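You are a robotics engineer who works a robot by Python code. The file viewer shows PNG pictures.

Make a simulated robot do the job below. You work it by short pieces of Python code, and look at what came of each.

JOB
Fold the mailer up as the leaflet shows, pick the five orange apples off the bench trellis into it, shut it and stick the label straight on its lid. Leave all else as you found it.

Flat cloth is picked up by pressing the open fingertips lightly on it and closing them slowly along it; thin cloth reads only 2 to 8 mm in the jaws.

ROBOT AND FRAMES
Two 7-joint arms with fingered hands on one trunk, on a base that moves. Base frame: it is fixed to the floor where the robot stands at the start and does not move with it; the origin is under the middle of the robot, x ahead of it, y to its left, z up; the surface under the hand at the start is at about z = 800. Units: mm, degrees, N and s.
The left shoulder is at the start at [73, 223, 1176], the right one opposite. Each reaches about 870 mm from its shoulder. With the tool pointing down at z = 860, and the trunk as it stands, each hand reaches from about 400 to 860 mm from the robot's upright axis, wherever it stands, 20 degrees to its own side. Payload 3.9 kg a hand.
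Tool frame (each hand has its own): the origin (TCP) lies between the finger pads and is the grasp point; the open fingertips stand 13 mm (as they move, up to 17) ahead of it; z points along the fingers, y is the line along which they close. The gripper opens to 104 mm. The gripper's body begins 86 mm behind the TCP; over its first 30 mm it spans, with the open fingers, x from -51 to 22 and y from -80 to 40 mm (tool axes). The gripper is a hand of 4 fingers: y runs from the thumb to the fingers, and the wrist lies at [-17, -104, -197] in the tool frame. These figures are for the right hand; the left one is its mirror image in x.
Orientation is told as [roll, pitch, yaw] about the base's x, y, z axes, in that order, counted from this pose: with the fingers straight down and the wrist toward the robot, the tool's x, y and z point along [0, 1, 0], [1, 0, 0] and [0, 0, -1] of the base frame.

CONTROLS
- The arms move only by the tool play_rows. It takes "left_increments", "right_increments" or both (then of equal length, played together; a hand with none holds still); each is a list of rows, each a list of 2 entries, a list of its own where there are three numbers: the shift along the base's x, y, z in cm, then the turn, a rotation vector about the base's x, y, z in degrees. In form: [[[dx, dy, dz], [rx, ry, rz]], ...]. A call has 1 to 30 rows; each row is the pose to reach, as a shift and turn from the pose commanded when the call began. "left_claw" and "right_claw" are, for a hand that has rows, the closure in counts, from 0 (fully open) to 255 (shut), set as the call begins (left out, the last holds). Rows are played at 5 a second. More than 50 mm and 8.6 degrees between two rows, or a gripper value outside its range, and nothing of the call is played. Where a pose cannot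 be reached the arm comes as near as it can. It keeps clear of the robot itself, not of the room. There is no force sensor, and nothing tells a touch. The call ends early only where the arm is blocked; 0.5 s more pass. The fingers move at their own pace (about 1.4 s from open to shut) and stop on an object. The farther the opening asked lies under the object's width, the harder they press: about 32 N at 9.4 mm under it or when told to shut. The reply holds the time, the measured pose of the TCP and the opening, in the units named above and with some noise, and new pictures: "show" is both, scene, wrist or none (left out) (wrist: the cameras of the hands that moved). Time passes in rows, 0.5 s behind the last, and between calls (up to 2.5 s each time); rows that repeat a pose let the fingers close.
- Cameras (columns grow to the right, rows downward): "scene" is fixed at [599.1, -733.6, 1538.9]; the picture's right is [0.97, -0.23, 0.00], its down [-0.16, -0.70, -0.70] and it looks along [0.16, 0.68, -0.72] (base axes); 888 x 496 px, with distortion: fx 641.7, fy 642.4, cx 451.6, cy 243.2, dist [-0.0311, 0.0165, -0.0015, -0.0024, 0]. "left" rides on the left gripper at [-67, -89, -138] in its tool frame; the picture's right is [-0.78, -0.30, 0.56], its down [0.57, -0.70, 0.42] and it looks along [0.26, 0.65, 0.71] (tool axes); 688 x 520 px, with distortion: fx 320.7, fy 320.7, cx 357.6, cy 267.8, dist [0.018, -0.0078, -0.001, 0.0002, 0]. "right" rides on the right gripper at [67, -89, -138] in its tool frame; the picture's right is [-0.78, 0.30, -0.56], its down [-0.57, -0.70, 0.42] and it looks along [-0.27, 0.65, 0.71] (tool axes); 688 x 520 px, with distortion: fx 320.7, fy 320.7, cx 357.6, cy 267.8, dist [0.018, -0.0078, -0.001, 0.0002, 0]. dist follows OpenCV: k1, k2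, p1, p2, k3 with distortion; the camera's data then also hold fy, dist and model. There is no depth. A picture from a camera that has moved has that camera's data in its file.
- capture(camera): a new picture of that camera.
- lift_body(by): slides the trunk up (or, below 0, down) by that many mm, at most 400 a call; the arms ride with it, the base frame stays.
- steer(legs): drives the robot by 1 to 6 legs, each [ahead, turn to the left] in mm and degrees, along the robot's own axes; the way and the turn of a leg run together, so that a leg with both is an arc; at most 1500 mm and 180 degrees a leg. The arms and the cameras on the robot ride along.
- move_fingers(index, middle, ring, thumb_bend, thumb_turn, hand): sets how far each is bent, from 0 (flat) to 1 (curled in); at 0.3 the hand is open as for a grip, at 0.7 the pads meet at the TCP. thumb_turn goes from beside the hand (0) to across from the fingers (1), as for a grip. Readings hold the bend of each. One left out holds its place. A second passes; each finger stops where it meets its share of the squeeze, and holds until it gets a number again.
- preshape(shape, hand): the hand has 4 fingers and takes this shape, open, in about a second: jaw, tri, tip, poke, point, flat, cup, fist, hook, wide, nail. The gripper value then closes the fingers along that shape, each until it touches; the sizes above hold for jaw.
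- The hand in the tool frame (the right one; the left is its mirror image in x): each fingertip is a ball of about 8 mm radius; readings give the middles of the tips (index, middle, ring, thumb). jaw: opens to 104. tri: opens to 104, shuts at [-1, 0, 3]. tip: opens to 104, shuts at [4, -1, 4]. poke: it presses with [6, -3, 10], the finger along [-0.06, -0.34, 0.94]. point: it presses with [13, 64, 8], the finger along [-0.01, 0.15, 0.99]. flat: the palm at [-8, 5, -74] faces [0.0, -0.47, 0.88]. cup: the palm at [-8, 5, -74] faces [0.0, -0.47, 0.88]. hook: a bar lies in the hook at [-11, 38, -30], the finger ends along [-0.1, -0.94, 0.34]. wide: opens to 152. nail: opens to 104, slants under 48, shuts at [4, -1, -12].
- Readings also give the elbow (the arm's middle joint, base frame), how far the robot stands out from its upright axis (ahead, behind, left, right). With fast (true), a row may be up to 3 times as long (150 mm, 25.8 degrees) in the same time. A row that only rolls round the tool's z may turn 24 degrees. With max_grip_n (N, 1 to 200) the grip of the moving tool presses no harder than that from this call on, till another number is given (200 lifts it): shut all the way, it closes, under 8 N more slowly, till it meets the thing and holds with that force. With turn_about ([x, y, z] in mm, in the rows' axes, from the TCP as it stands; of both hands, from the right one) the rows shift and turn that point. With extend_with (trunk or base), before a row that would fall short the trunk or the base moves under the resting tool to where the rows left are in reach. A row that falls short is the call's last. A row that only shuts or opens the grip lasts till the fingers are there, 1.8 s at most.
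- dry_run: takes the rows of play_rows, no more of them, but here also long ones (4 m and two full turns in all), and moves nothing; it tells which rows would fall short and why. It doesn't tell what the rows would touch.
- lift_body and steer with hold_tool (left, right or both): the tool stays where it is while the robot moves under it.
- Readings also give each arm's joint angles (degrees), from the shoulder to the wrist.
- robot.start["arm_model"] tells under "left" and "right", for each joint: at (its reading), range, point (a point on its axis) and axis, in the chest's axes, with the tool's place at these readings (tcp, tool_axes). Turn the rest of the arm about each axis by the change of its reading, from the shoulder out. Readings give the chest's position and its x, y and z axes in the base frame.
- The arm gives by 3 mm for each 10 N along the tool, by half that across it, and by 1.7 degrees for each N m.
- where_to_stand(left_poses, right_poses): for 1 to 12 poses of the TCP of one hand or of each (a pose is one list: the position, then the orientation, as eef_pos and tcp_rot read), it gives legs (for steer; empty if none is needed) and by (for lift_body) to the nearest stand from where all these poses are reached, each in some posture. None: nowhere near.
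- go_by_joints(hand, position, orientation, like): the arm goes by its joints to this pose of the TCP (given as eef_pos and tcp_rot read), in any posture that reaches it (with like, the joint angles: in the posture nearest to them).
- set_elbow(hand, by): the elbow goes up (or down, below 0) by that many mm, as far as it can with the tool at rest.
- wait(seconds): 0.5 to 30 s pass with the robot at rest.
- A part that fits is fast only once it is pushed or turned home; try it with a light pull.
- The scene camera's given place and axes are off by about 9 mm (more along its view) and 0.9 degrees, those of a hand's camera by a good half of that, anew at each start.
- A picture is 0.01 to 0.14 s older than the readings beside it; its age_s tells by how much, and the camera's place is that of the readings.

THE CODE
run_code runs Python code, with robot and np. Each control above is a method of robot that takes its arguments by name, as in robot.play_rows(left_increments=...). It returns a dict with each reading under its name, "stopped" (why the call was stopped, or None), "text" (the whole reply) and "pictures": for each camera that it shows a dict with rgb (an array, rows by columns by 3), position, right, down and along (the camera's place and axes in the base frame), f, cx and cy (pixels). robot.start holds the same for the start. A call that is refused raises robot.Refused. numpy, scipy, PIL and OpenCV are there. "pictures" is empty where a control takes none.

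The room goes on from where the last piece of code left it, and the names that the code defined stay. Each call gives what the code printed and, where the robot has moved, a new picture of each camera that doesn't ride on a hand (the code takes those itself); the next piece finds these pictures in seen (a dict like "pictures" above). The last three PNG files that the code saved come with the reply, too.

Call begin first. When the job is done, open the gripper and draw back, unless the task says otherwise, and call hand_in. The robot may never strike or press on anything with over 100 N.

Request:
begin()

```text
The code runs in /workdir/runs/start0.
t: 0.0
left_eef_pos: [445.5, 278.5, 994.8]
left_tcp_rot: [0.0, 0.0, 0.0]
left_finger_gap: 103.9
left_shape: jaw
left_bend: [0.3, 0.3, 0.3, 0.3, 0.98]
left_fingertips: [[-11.9, 58.7, 3.4], [10.5, 60.3, 4.6], [34.8, 58.6, 0.1], [0.0, -60.2, 1.0]]
left_joint angles: [8.0, 14.3, 3.4, 143.7, 14.0, -113.8, 11.8]
left_elbow: [142.8, 291.5, 902.7]
right_eef_pos: [451.9, -143.9, 960.3]
right_tcp_rot: [0.0, 0.1, 0.0]
right_finger_gap: 103.3
right_shape: jaw
right_bend: [0.3, 0.3, 0.3, 0.3, 0.98]
right_fingertips: [[12.0, 59.1, 3.4], [-10.9, 60.2, 3.9], [-35.5, 58.3, -0.3], [-0.3, -59.3, 0.9]]
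right_joint angles: [7.0, 2.7, -23.9, 137.7, -11.3, -108.8, 20.3]
right_elbow: [132.4, -225.6, 892.4]
trunk travel left (down, up): [-629.0, 311.0]
robot x, y, heading: [0.2, -2.3, 0.1]
stands out: [530.0, 235.0, 354.0, 293.0]
chest position: [0.3, 0.3, 1176.0]
chest axes: [[1.0, 0.0, -0.0001], [0.0, 1.0, -0.0001], [0.0001, 0.0001, 1.0]]
at 0 s; pictures: scene
```

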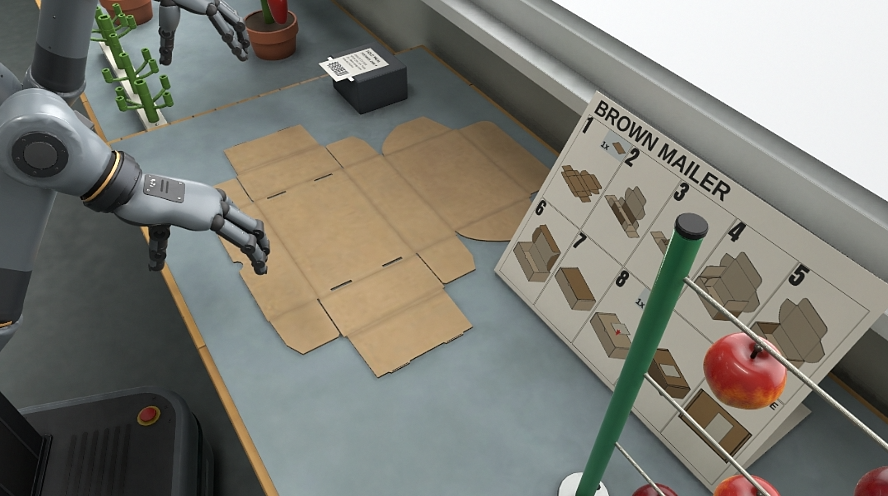

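```python
from PIL import Image
import cv2, json
print({k:v for k,v in robot.start.items() if k not in('pictures','text')})
for c in ['left','right']:
    r=robot.capture(camera=c)
    p=r['pictures'][c]
    print(c,{k:v for k,v in p.items() if k!='rgb'})
    Image.fromarray(p['rgb']).save(f'{c}.png')
p=robot.start['pictures']['scene']
print({k:v for k,v in p.items() if k!='rgb'})
Image.fromarray(p['rgb']).resize((1776,992),Image.LANCZOS).save('scene.png')
```

```text
{'stopped': None, 't': 0.0, 'left_eef_pos': [445.5, 278.5, 994.8], 'left_tcp_rot': [0.0, 0.0, 0.0], 'left_finger_gap': 103.9, 'left_shape': 'jaw', 'left_bend': [0.3, 0.3, 0.3, 0.3, 0.98], 'left_fingertips': [[-11.9, 58.7, 3.4], [10.5, 60.3, 4.6], [34.8, 58.6, 0.1], [0.0, -60.2, 1.0]], 'left_joint angles': [8.0, 14.3, 3.4, 143.7, 14.0, -113.8, 11.8], 'left_elbow': [142.8, 291.5, 902.7], 'right_eef_pos': [451.9, -143.9, 960.3], 'right_tcp_rot': [0.0, 0.1, 0.0], 'right_finger_gap': 103.3, 'right_shape': 'jaw', 'right_bend': [0.3, 0.3, 0.3, 0.3, 0.98], 'right_fingertips': [[12.0, 59.1, 3.4], [-10.9, 60.2, 3.9], [-35.5, 58.3, -0.3], [-0.3, -59.3, 0.9]], 'right_joint angles': [7.0, 2.7, -23.9, 137.7, -11.3, -108.8, 20.3], 'right_elbow': [132.4, -225.6, 892.4], 'trunk travel left (down, up)': [-629.0, 311.0], 'robot x, y, heading': [0.2, -2.3, 0.1], 'stands out': [530.0, 235.0, 354.0, 293.0], 'chest position': [0.3, 0.3, 1176.0], 'chest axes': [[1.0, 0.0, -0.0001], [0.0, 1.0, -0.0001], [0.0001, 0.0001, 1.0]], 'arm_model': {'left': {'at': [8.05, 14.26, 3.42, 143.74, 14.02, -113.83, 11.77], 'range': [[-66.0, 170.0], [-23.0, 147.0], [-147.0, 147.0], [2.0, 144.0], [-164.0, 164.0], [-115.0, 115.0], [-172.0, 172.0]], 'point': [[69.9, 153.5, 0.1], [72.7, 222.9, 0.3], [84.9, 244.0, -83.0], [142.7, 293.8, -272.8], [220.3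, 278.2, -192.2], [339.7, 295.2, 15.1], [372.8, 295.2, -28.9]], 'axis': [[0.0, -0.9553, -0.2956], [0.9901, -0.0414, 0.1339], [-0.1399, -0.2435, 0.9598], [0.0519, -0.9698, -0.2384], [-0.4719, 0.1866, -0.8617], [-0.1628, -0.979, -0.1228], [-0.6019, -0.0001, 0.7985]], 'slides': [False, False, False, False, False, False, False], 'tcp': [444.2, 278.4, -181.5], 'tool_axes': [[0.0, 1.0, 0.0], [1.0, 0.0, 0.0002], [0.0002, 0.0, -1.0]]}, 'right': {'at': [6.97, 2.71, -23.94, 137.75, -11.31, -108.83, 20.28], 'range': [[-66.0, 170.0], [-23.0, 147.0], [-147.0, 147.0], [2.0, 144.0], [-164.0, 164.0], [-115.0, 115.0], [-172.0, 172.0]], 'point': [[69.9, -153.6, 0.1], [72.4, -223.1, 0.2], [82.6, -227.0, -85.8], [133.0, -223.1, -284.1], [211.3, -178.6, -215.6], [347.6, -160.3, -19.2], [380.7, -160.3, -63.1]], 'axis': [[0.0, -0.9554, 0.2955], [-0.9926, -0.0359, -0.1161], [0.1176, -0.0452, -0.992], [0.4304, -0.8979, 0.0919], [0.5147, 0.3278, 0.7922], [0.2766, -0.9381, 0.2085], [0.6019, 0.0, -0.7986]], 'slides': [False, False, False, False, False, False, False], 'tcp': [452.0, -143.5, -215.7], 'tool_axes': [[0.0001, 1.0, 0.0001], [1.0, -0.0001, 0.0001], [0.0001, 0.0001, -1.0]]}}}
left {'position': array([ 354.4,  213.3, 1131.5]), 'right': array([-0.2968, -0.7759, -0.5567]), 'down': array([-0.7001,  0.5733, -0.4258]), 'along': array([ 0.6494,  0.2634, -0.7134]), 'f': 320.7, 'cx': 357.6, 'cy': 267.8, 'fy': 320.7, 'dist': array([ 0.018 , -0.0078, -0.001 ,  0.0002,  0.    ]), 'model': 'radial', 'age_s': 0.029}
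right {'position': array([ 363.6,  -76.8, 1097. ]), 'right': array([ 0.2962, -0.776 ,  0.557 ]), 'down': array([-0.7023, -0.5721, -0.4236]), 'along': array([ 0.6473, -0.2657, -0.7144]), 'f': 320.7, 'cx': 357.6, 'cy': 267.8, 'fy': 320.7, 'dist': array([ 0.018 , -0.0078, -0.001 ,  0.0002,  0.    ]), 'model': 'radial', 'age_s': 0.031}
{'position': array([ 599.1, -733.6, 1538.9]), 'right': array([ 0.9735, -0.2288,  0.    ]), 'down': array([-0.1638, -0.697 , -0.6981]), 'along': array([ 0.1597,  0.6796, -0.716 ]), 'f': 641.7, 'cx': 451.6, 'cy': 243.2, 'fy': 642.4, 'dist': array([-0.0311,  0.0165, -0.0015, -0.0024,  0.    ]), 'model': 'radial', 'age_s': 0.11}
at 0 s; pictures: left.png, right.png, scene.png
```

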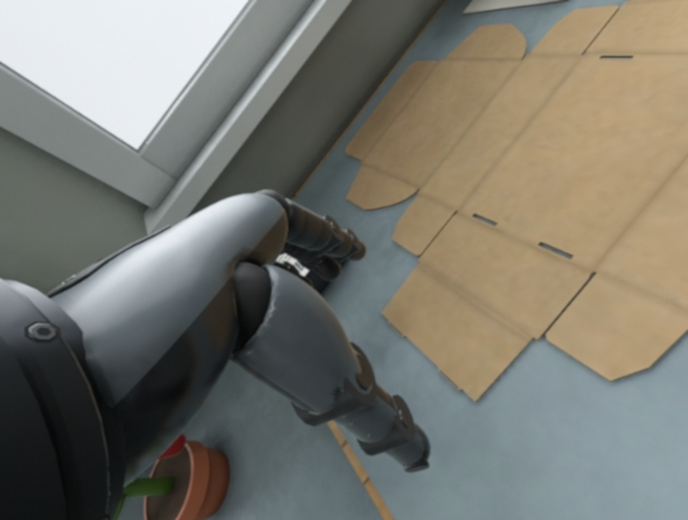

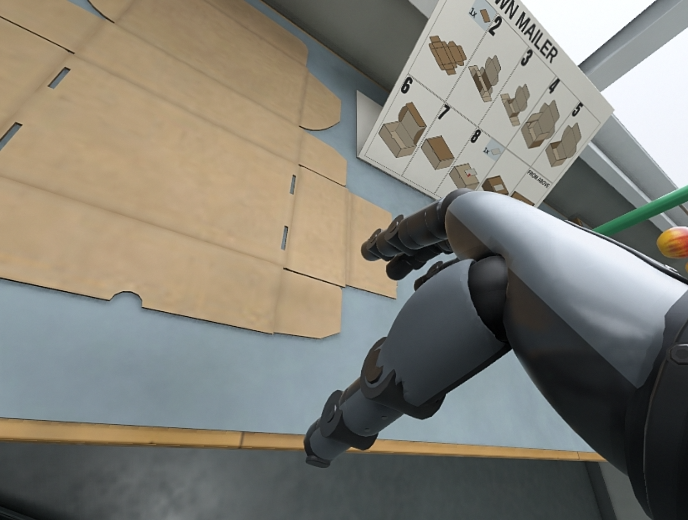

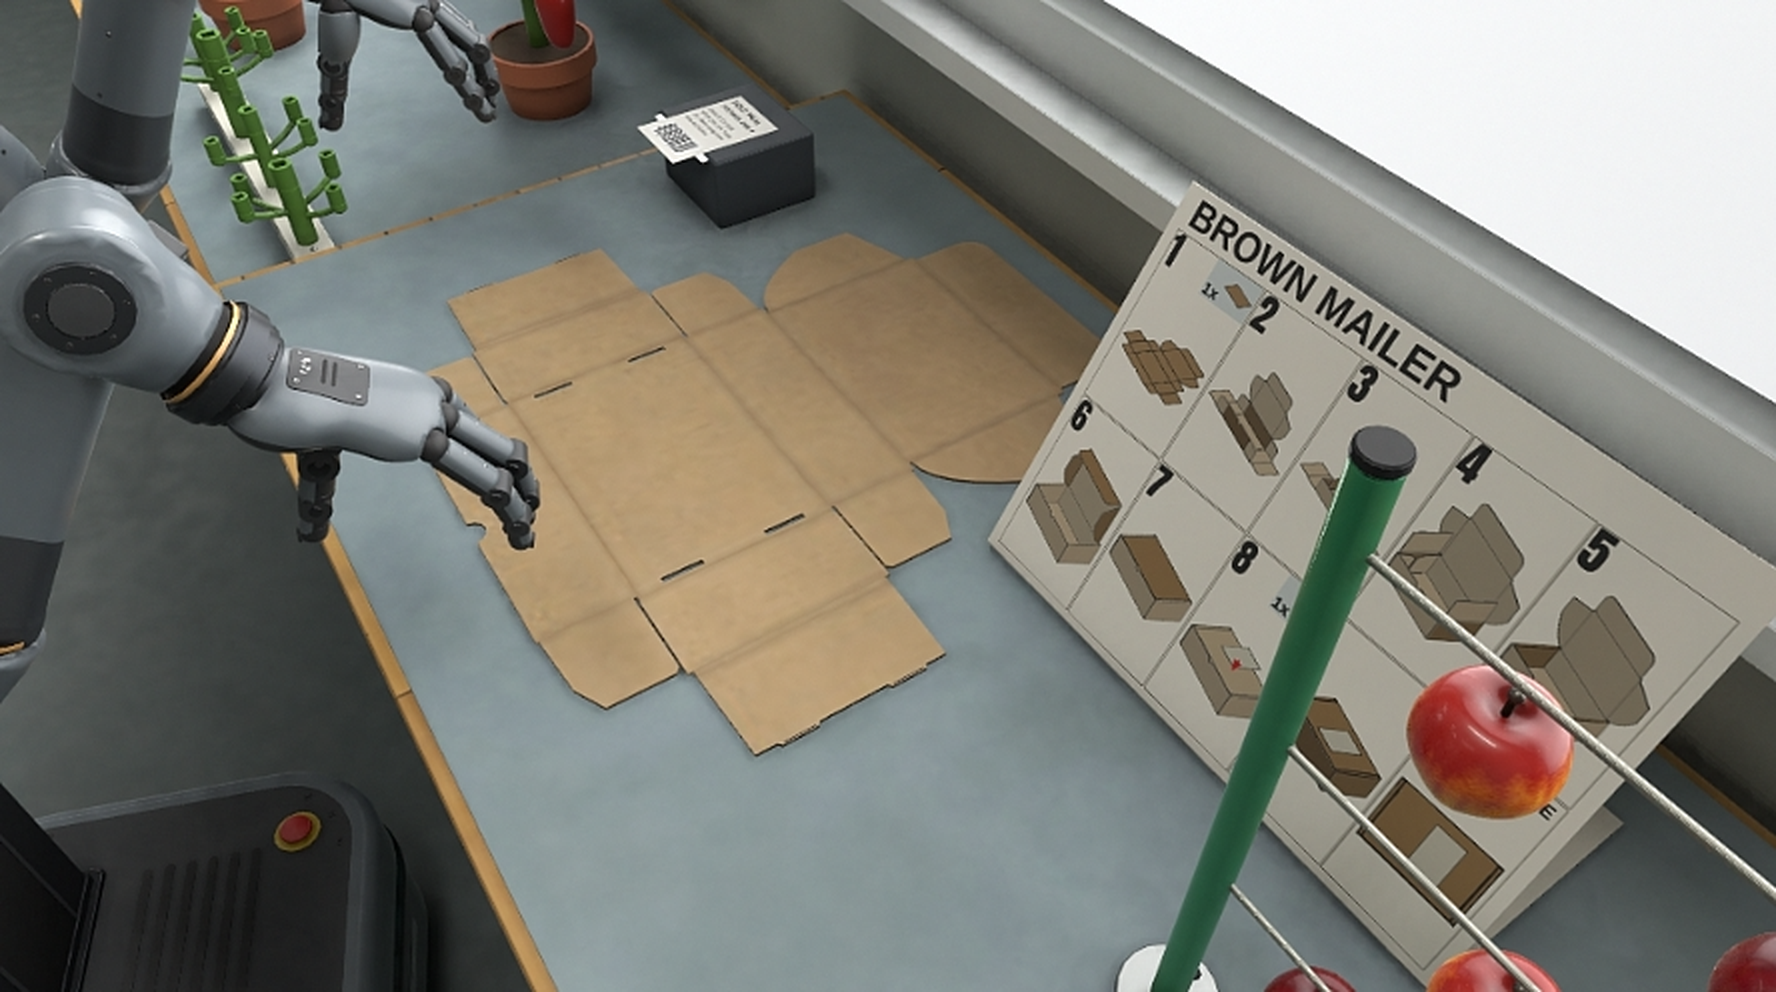

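```python
src = r'''
import numpy as np, cv2
from PIL import Image, ImageDraw
from scipy.spatial.transform import Rotation as Rot
np.set_printoptions(precision=1, suppress=True, linewidth=160)
R0=np.array([[0,1,0],[1,0,0],[0,0,-1.]]).T
def rpy2R(r): return Rot.from_euler('xyz',r,degrees=True).as_matrix()@R0
def R2rpy(R): return Rot.from_matrix(R@R0.T).as_euler('xyz',degrees=True)
def rv(v): return Rot.from_rotvec(np.array(v,float),degrees=True).as_matrix()
def Rx(a): return rv([a,0,0])
def Ry(a): return rv([0,a,0])
def Rz(a): return rv([0,0,a])
def A(*a): return np.array(a,float)
def unit(v): v=np.array(v,float); return v/np.linalg.norm(v)
def Kof(p): return np.array([[p['f'],0,p['cx']],[0,p.get('fy',p['f']),p['cy']],[0,0,1.]])
def Rc(p): return np.array([p['right'],p['down'],p['along']],float)
def ray(p,uv):
    n=cv2.undistortPoints(np.array([[uv]],float),Kof(p),np.array(p['dist'],float))[0,0]
    return unit(Rc(p).T@np.array([n[0],n[1],1]))
def onz(p,uv,z):
    d=ray(p,uv); o=np.array(p['position'],float); return o+d*(z-o[2])/d[2]
def onplane(p,uv,p0,n):
    d=ray(p,uv); o=np.array(p['position'],float); n=np.array(n,float); return o+d*((np.array(p0)-o)@n)/(d@n)
def proj(p,X):
    X=np.atleast_2d(np.array(X,float)); c=(X-p['position'])@Rc(p).T
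    x=c[:,0]/c[:,2]; y=c[:,1]/c[:,2]; k1,k2,p1,p2,k3=p['dist']; r2=x*x+y*y
    f=1+k1*r2+k2*r2*r2+k3*r2**3
    xd=x*f+2*p1*x*y+p2*(r2+2*x*x); yd=y*f+p1*(r2+2*y*y)+2*p2*x*y
    o=np.stack([p['f']*xd+p['cx'],p.get('fy',p['f'])*yd+p['cy']],1)
    o[(c[:,2]<=1)|(r2>3.5)]=-1e4
    return o
def tri(obs):
    M=np.zeros((3,3)); b=np.zeros(3)
    for p,uv in obs:
        d=ray(p,uv); P=np.eye(3)-np.outer(d,d); M+=P; b+=P@p['position']
    X=np.linalg.solve(M,b)
    return X,[round(float(np.linalg.norm(proj(p,X)[0]-uv)),1) for p,uv in obs]
def ortho(p,x0,x1,y0,y1,z,s=2,grid=50,name=None):
    # top view: up = +x, left = +y
    xs=np.arange(x1,x0,-1/s); ys=np.arange(y1,y0,-1/s)
    Y,X=np.meshgrid(ys,xs); P=np.stack([X.ravel(),Y.ravel(),np.full(X.size,z)],1)
    uv=proj(p,P).reshape(X.shape+(2,)).astype(np.float32)
    im=cv2.remap(p['rgb'],uv[...,0],uv[...,1],cv2.INTER_CUBIC)
    if grid:
        ov=im.copy()
        for x in np.arange(np.ceil(x0/grid)*grid,x1,grid):
            r=int(round((x1-x)*s)); cv2.line(ov,(0,r),(im.shape[1],r),(255,255,0),1)
        for y in np.arange(np.ceil(y0/grid)*grid,y1,grid):
            c=int(round((y1-y)*s)); cv2.line(ov,(c,0),(c,im.shape[0]),(255,255,0),1)
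        im=cv2.addWeighted(ov,.3,im,.7,0)
        for x in np.arange(np.ceil(x0/grid)*grid,x1,grid):
            r=int(round((x1-x)*s)); cv2.putText(im,str(int(x)),(2,r-2),0,.45,(255,0,0),1)
        for y in np.arange(np.ceil(y0/grid)*grid,y1,grid):
            c=int(round((y1-y)*s)); cv2.putText(im,str(int(y)),(c+2,12),0,.45,(255,0,0),1)
    if name: Image.fromarray(im).save(name)
    return im
def crop(p,u0,v0,u1,v1,s=4,name='crop.png',step=20,marks=None):
    im=p['rgb'][v0:v1,u0:u1]; im=cv2.resize(im,None,fx=s,fy=s,interpolation=cv2.INTER_CUBIC)
    if step:
        for u in range(int(np.ceil(u0/step)*step),u1,step):
            c=int((u-u0+.5)*s); cv2.line(im,(c,0),(c,8),(255,255,0),1); cv2.putText(im,str(u),(c-10,20),0,.35,(255,255,0),1)
        for v in range(int(np.ceil(v0/step)*step),v1,step):
            r=int((v-v0+.5)*s); cv2.line(im,(0,r),(8,r),(255,255,0),1); cv2.putText(im,str(v),(10,r+4),0,.35,(255,255,0),1)
    if marks is not None:
        for q in proj(p,marks):
            cv2.drawMarker(im,(int((q[0]-u0+.5)*s),int((q[1]-v0+.5)*s)),(255,0,255),cv2.MARKER_CROSS,10,1)
    if name: Image.fromarray(im).save(name)
    return im
'''
open('h1.py','w').write(src); exec(src)
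S0=robot.start['pictures']['scene']
L0=robot.capture(camera='left')['pictures']['left']; Rr0=robot.capture(camera='right')['pictures']['right']
ortho(S0,300,1150,-600,600,800,s=1.3,name='o_s.png')
ortho(Rr0,300,1150,-600,600,800,s=1.3,name='o_r.png')
ortho(L0,300,1150,-600,600,800,s=1.3,name='o_l.png');
```

```text
at 0 s; pictures: o_s.png, o_r.png, o_l.png
```

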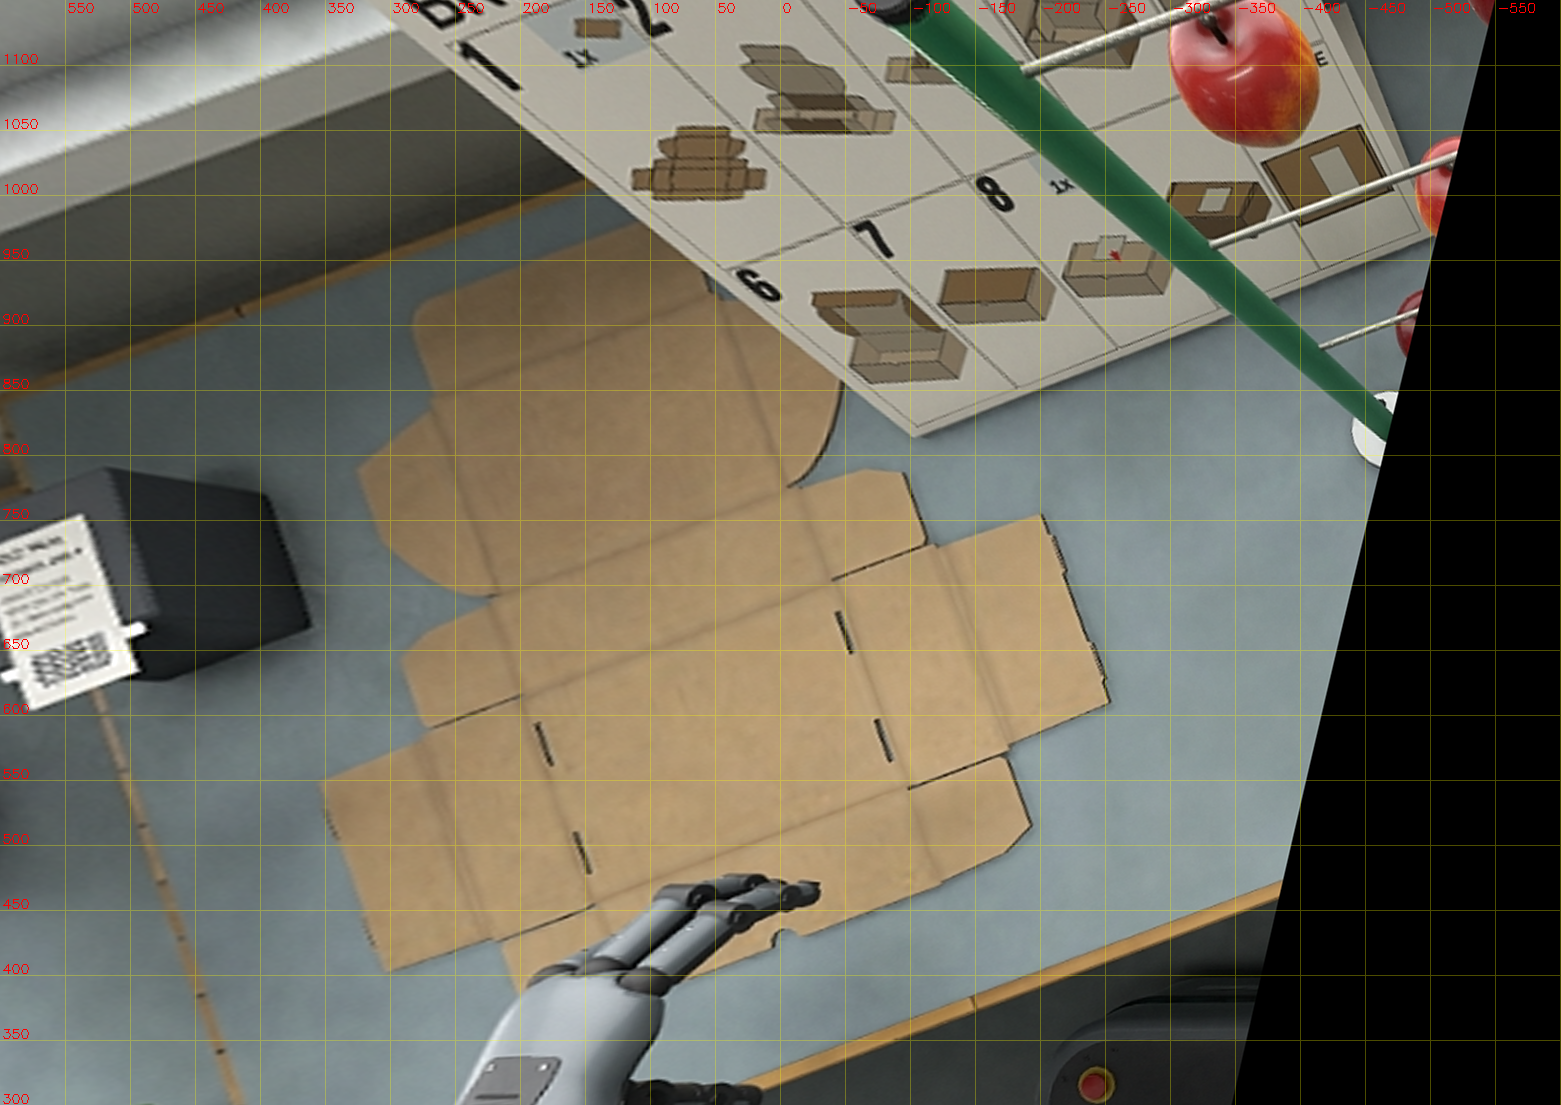

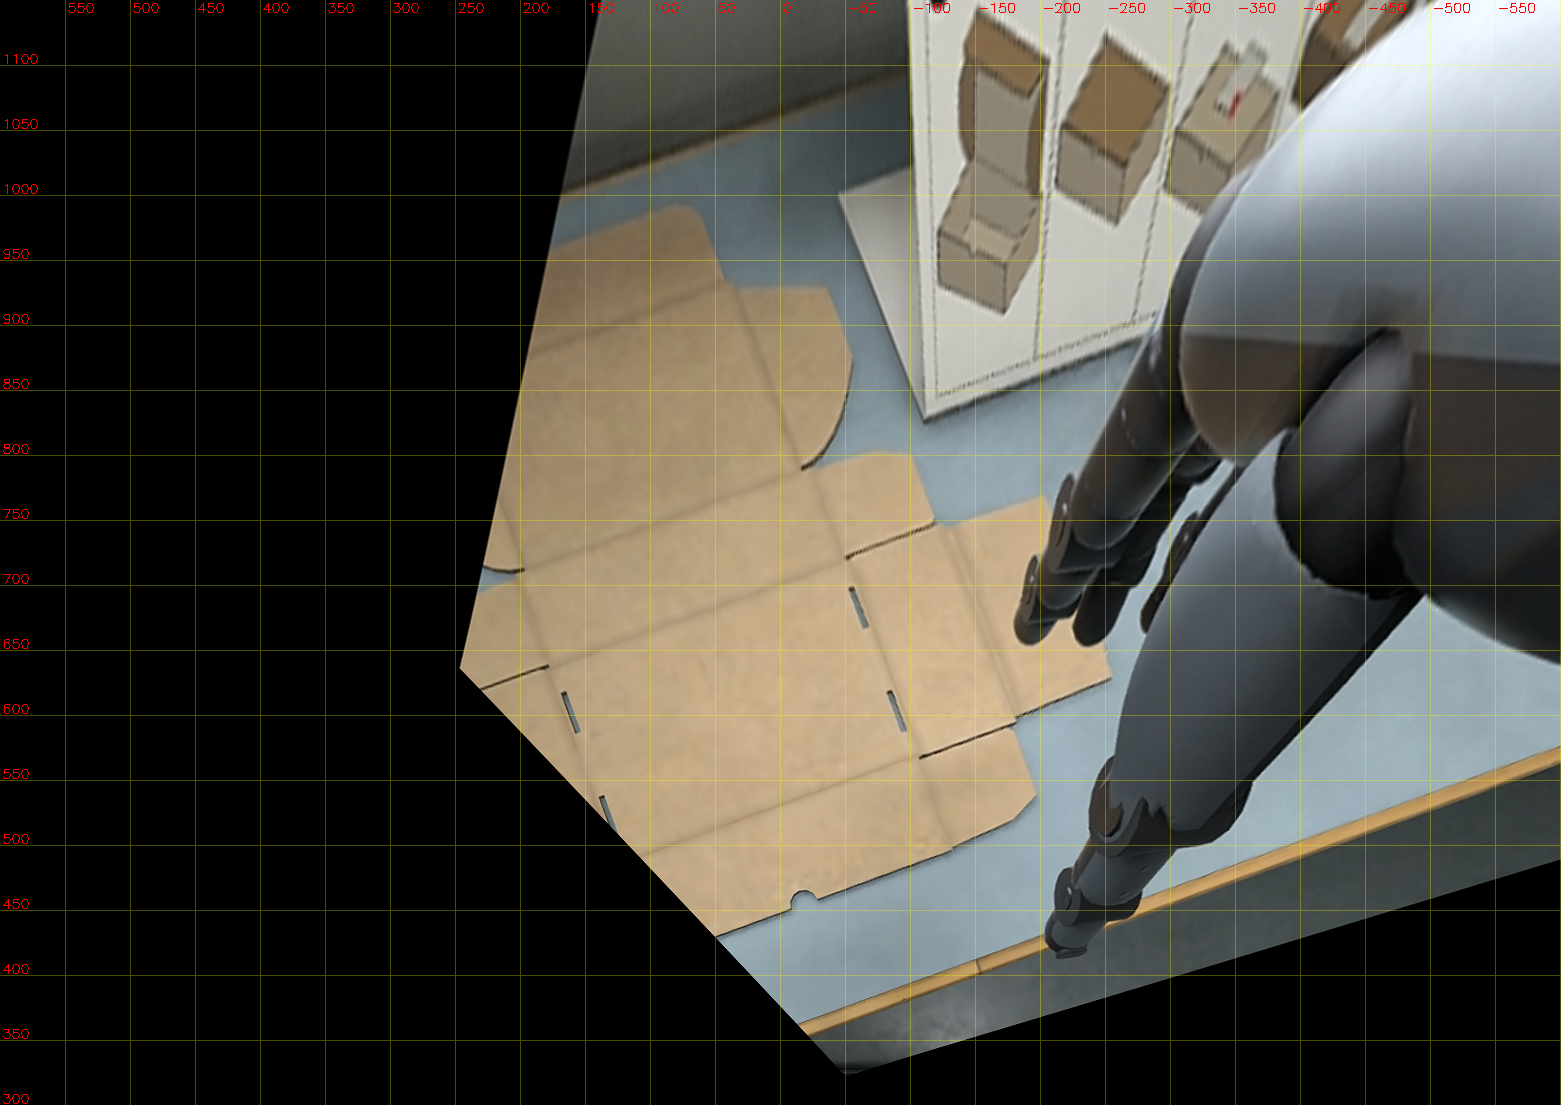

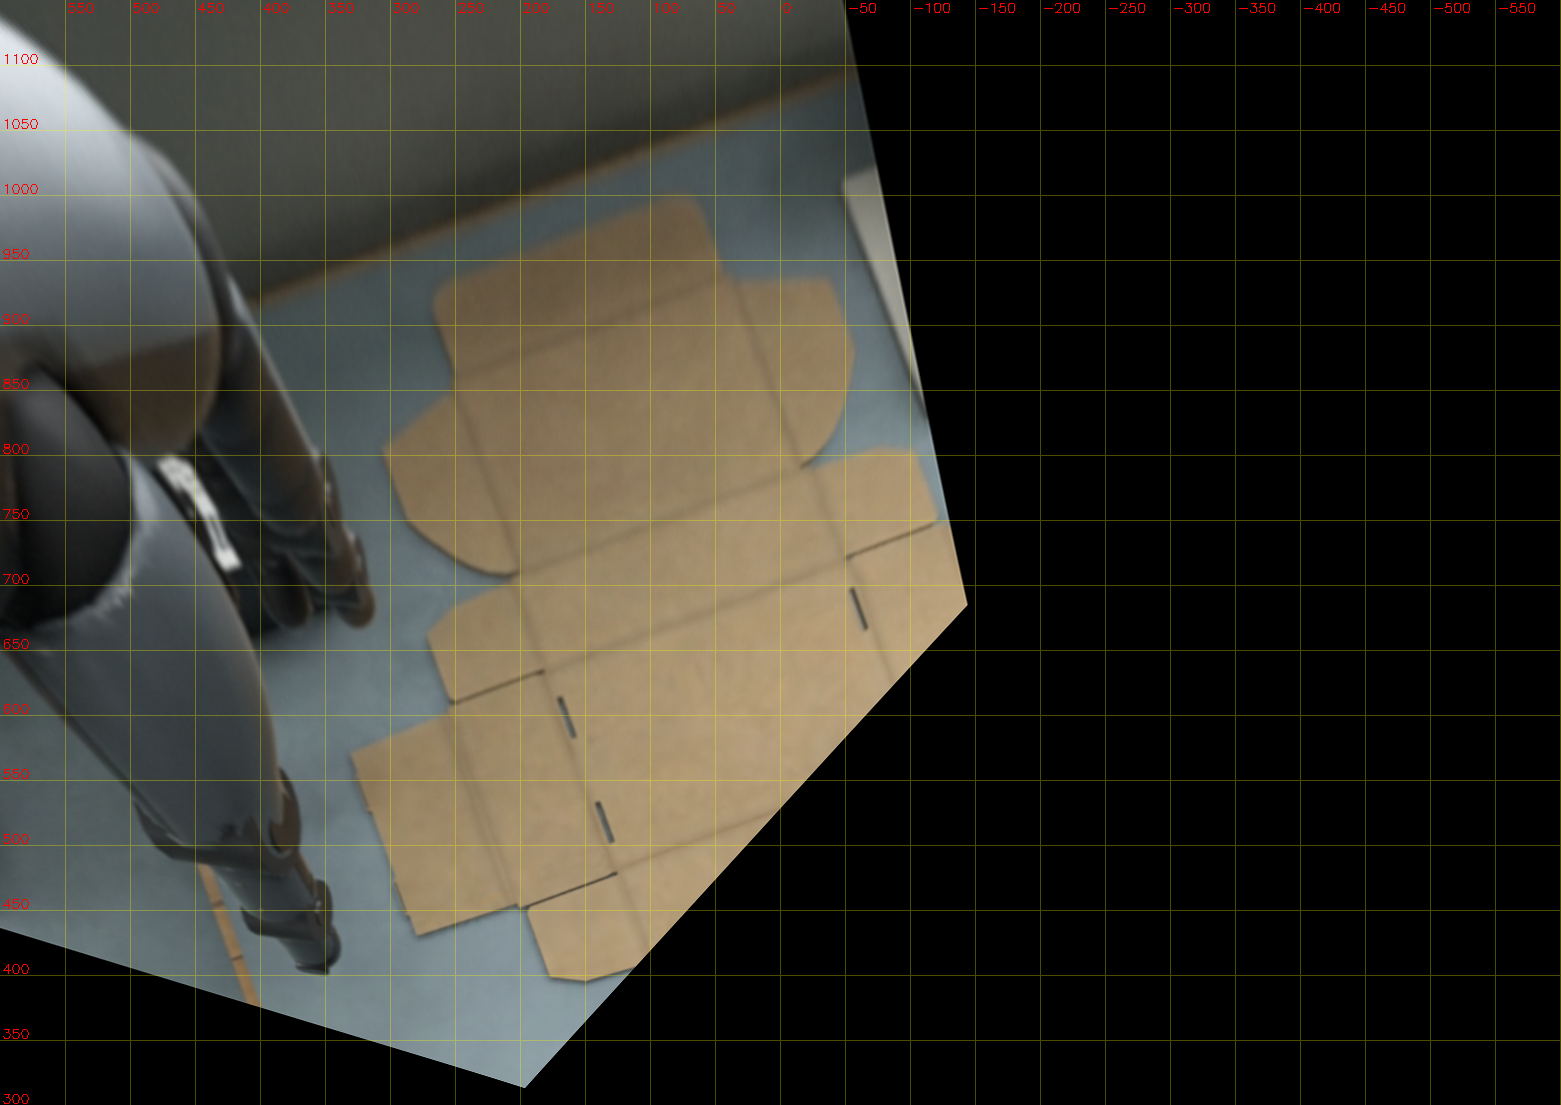

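```python
src = r'''
CMD={}; ST={}
def upd(r):
    ST.update({k:v for k,v in r.items() if k not in('pictures',)}); return r
def meas(h): return np.array(ST[h+'_eef_pos'],float), rpy2R(ST[h+'_tcp_rot'])
def sync(*hs):
    for h in (hs or ('left','right')): CMD[h]=meas(h)
def interp(p0,Ra,p1,Rb,t):
    w=Rot.from_matrix(Rb@Ra.T).as_rotvec()
    return p0+(p1-p0)*t, Rot.from_rotvec(w*t).as_matrix()@Ra
def ang(Ra,Rb): return np.degrees(np.linalg.norm(Rot.from_matrix(Rb@Ra.T).as_rotvec()))
def asR(R): 
    R=np.array(R,float); return rpy2R(R) if R.shape==(3,) else R
def rows_of(h,poses):
    p0,Ra=CMD[h]
    return [[list(map(float,(p-p0)/10)),list(map(float,Rot.from_matrix(R@Ra.T).as_rotvec(degrees=True)))] for p,R in poses]
def stat(hs=('left','right')):
    for h in hs:
        p,R=meas(h); e=p-CMD[h][0]
        print(f"  {h[0].upper()} p={p} rpy={np.array(ST[h+'_tcp_rot'])} err={e} aerr={ang(R,CMD[h][1]):.1f} gap={ST[h+'_finger_gap']} j={np.round(ST[h+'_joint angles']).astype(int).tolist()} t={ST['t']}")
def play(L=None,R=None,lc=None,rc=None,quiet=False,**kw):
    P={h:v for h,v in (('left',L),('right',R)) if v is not None}
    n=max(len(v) for v in P.values())
    for h in P: P[h]=list(P[h])+[P[h][-1]]*(n-len(P[h]))
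    for i in range(0,n,30):
        a={h+'_increments':rows_of(h,P[h][i:i+30]) for h in P}
        if lc is not None and i==0: a['left_claw']=int(lc)
        if rc is not None and i==0: a['right_claw']=int(rc)
        r=upd(robot.play_rows(**a,**kw))
        if r['stopped'] or 'short' in r['text']:
            print('!! STOP:',r['stopped'],'|',[l for l in r['text'].split('\n') if not l.startswith(('left_','right_','chest','stands','trunk t','robot x','t:'))])
            sync(*P); stat(P); return False
        for h in P: CMD[h]=P[h][min(i+29,n-1)]
    if not quiet: stat(P)
    return True
def seg(a,b,v=35,w=7,n=None):
    if n is None: n=max(1,int(np.ceil(max(np.linalg.norm(b[0]-a[0])/v,ang(a[1],b[1])/w))))
    return [interp(a[0],a[1],b[0],b[1],(i+1)/n) for i in range(n)]
def path(h,wps,v=35,w=7):
    a=CMD[h]; o=[]
    for b in wps:
        b=(np.array(b[0],float) if b[0] is not None else a[0], asR(b[1]) if b[1] is not None else a[1]); o+=seg(a,b,v,w); a=b
    return o
def go(h,p=None,R=None,v=35,w=7,c=None,**kw):
    o=path(h,[(p,R)],v,w)
    return play(L=o,lc=c,**kw) if h=='left' else play(R=o,rc=c,**kw)
def gop(h,wps,v=35,w=7,c=None,**kw):
    o=path(h,wps,v,w)
    return play(L=o,lc=c,**kw) if h=='left' else play(R=o,rc=c,**kw)
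def rel(h,d,**kw): return go(h,CMD[h][0]+np.array(d,float),**kw)
def grip(h,c,n=1,**kw):
    o=[CMD[h]]*n
    return play(L=o,lc=c,**kw) if h=='left' else play(R=o,rc=c,**kw)
def dry(h,wps,v=35,w=7):
    a=CMD[h]; o=[]
    for b in wps:
        b=(np.array(b[0],float) if b[0] is not None else a[0], asR(b[1]) if b[1] is not None else a[1]); o.append(b); a=b
    r=robot.dry_run(**{h+'_increments':rows_of(h,o)}); return r['text']
PICS={}
def cap(c,name=None,key=None,s=1):
    r=upd(robot.capture(camera=c)); p=r['pictures'][c]; p['st']=dict(ST)
    PICS[c]=p
    if key: PICS[key]=p
    if name:
        im=Image.fromarray(p['rgb'])
        if s!=1: im=im.resize((int(im.width*s),int(im.height*s)),Image.LANCZOS)
        im.save(name)
    return p
CAMT={'right':(A(67,-89,-138),np.array([[-0.78,0.30,-0.56],[-0.57,-0.70,0.42],[-0.27,0.65,0.71]])),
      'left':(A(-67,-89,-138),np.array([[-0.78,-0.30,0.56],[0.57,-0.70,0.42],[0.26,0.65,0.71]]))}
'''
open('h2.py','w').write(src); exec(src)
upd(robot.start); sync()
print(dry('right',[([560,-270,1060],[0,-25,0])]))
print(onz(S0,(583,490),800), onz(S0,(495,273),800), onz(S0,(713,492),800))
```

```text
every row is in reach
right fingertips at the last pose, as now bent (base frame): [[615.0, -258.0, 1082.0], [616.0, -281.0, 1082.0], [614.0, -305.0, 1085.0], [506.0, -270.0, 1033.0]]
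[ 822.  -462.2  800. ] [ 814.3 -109.9  800. ] [ 970.4 -500.9  800. ]
at 0 s; pictures: scene
```

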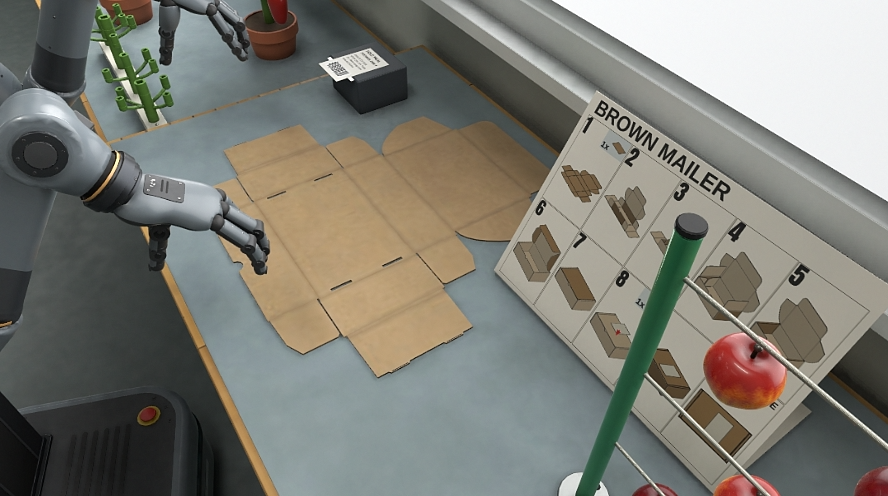

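```python
go('right',[680,-330,1000],[0,-10,0])
p=cap('right','r.png',key='leaf1',s=2)
```

```text
R p=[ 680.1 -329.5  999.6] rpy=[ 0.3 -9.9  0. ] err=[ 0.1  0.5 -0.4] aerr=0.3 gap=103.8 j=[32, 25, 3, 98, 20, -83, 9] t=2.5
at 2 s; pictures: scene, r.png
```

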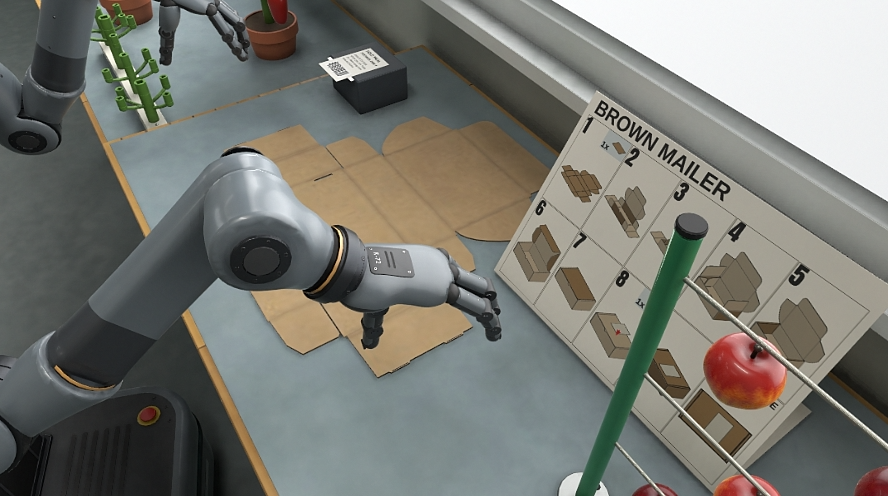

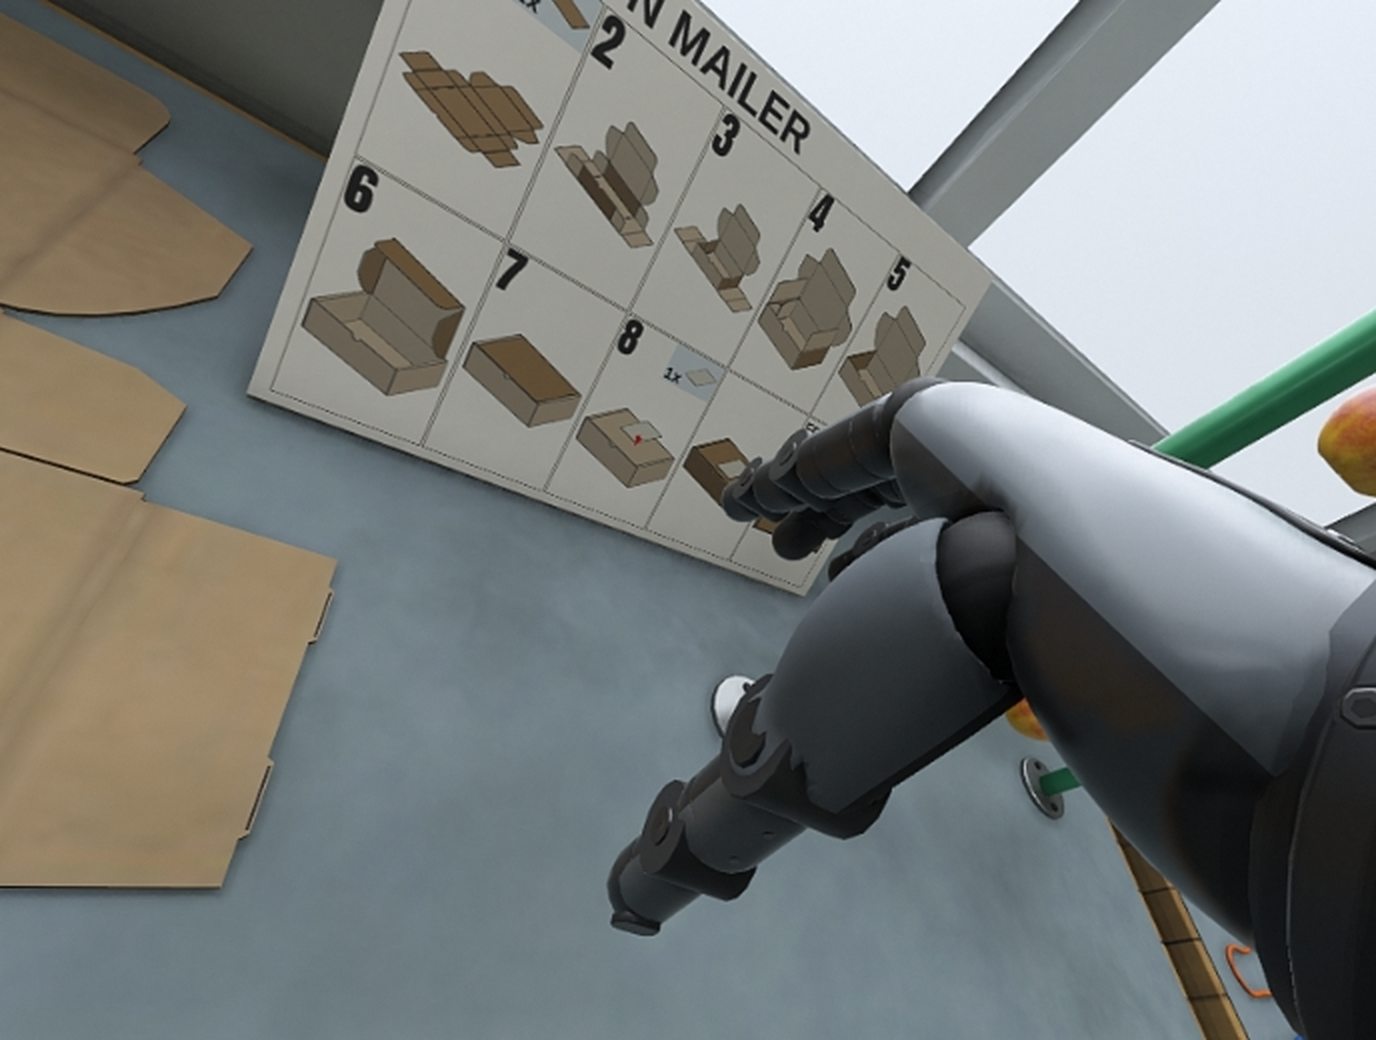

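```python
go('right',[730,-330,990],[0,-15,-25])
p=cap('right','r.png',key='leaf2',s=2)
```

```text
R p=[ 729.8 -328.6  989.5] rpy=[  0.  -15.2 -25.2] err=[-0.2  1.4 -0.5] aerr=0.3 gap=103.8 j=[38, 19, -4, 84, -7, -77, 35] t=3.9
at 4 s; pictures: scene, r.png
```

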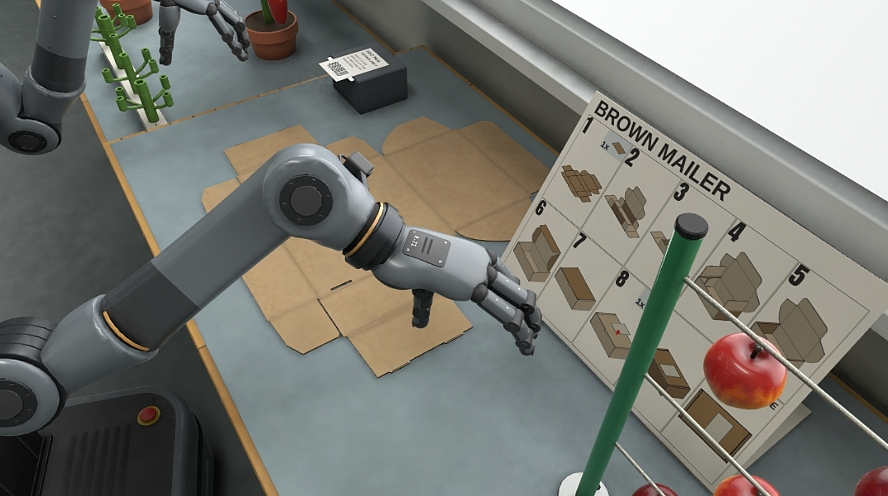

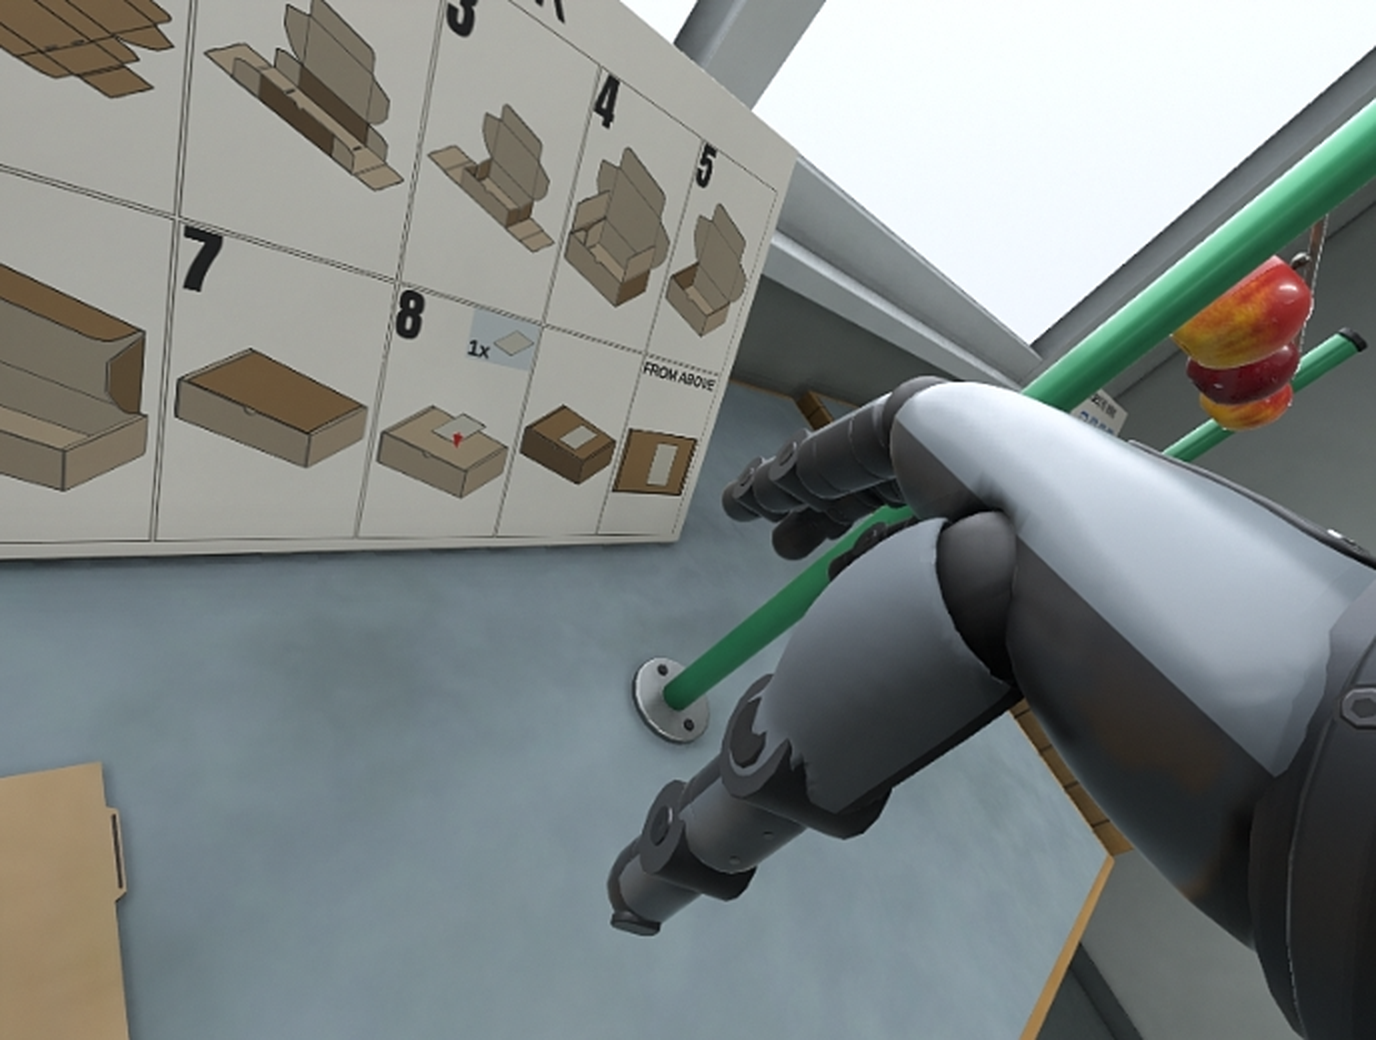

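```python
l1,l2=PICS['leaf1'],PICS['leaf2']
BL=onz(l1,(124,198),800); BR,e=tri([(l1,(402,297.5)),(l2,(339,271))]); TR,e2=tri([(l1,(495,141)),(l2,(398,79))])
print(BL,BR,e,TR,e2, onz(l2,(339,271),800))
def rect(p,O,ex,ey,x0,x1,y0,y1,s):
    xs=np.arange(x0,x1,1/s); ys=np.arange(y1,y0,-1/s); X,Y=np.meshgrid(xs,ys)
    P=O+X.reshape(-1,1)*ex+Y.reshape(-1,1)*ey
    uv=proj(p,P).reshape(X.shape+(2,)).astype(np.float32)
    return cv2.remap(p['rgb'],uv[...,0],uv[...,1],cv2.INTER_CUBIC)
ex=unit(BR-BL); ey=TR-BR; ey=unit(ey-ex*(ey@ex)); print(ex,ey)
Image.fromarray(rect(l2,BL,ex,ey,-10,450,-10,320,3.6)).save('a.png')
Image.fromarray(rect(l1,BL,ex,ey,-10,450,-10,320,3.6)).save('b.png')
Image.fromarray(rect(S0,BL,ex,ey,-10,450,-20,320,3.6)).save('c.png')
```

```text
[ 833.5 -112.4  800. ] [ 960.7 -487.5  820.2] [0.1, 0.1] [1092.8 -438.8 1058.9] [0.1, 0.1] [ 983.4 -507.2  800. ]
[ 0.3 -0.9  0.1] [0.5 0.2 0.9]
at 4 s; pictures: a.png, b.png, c.png
```

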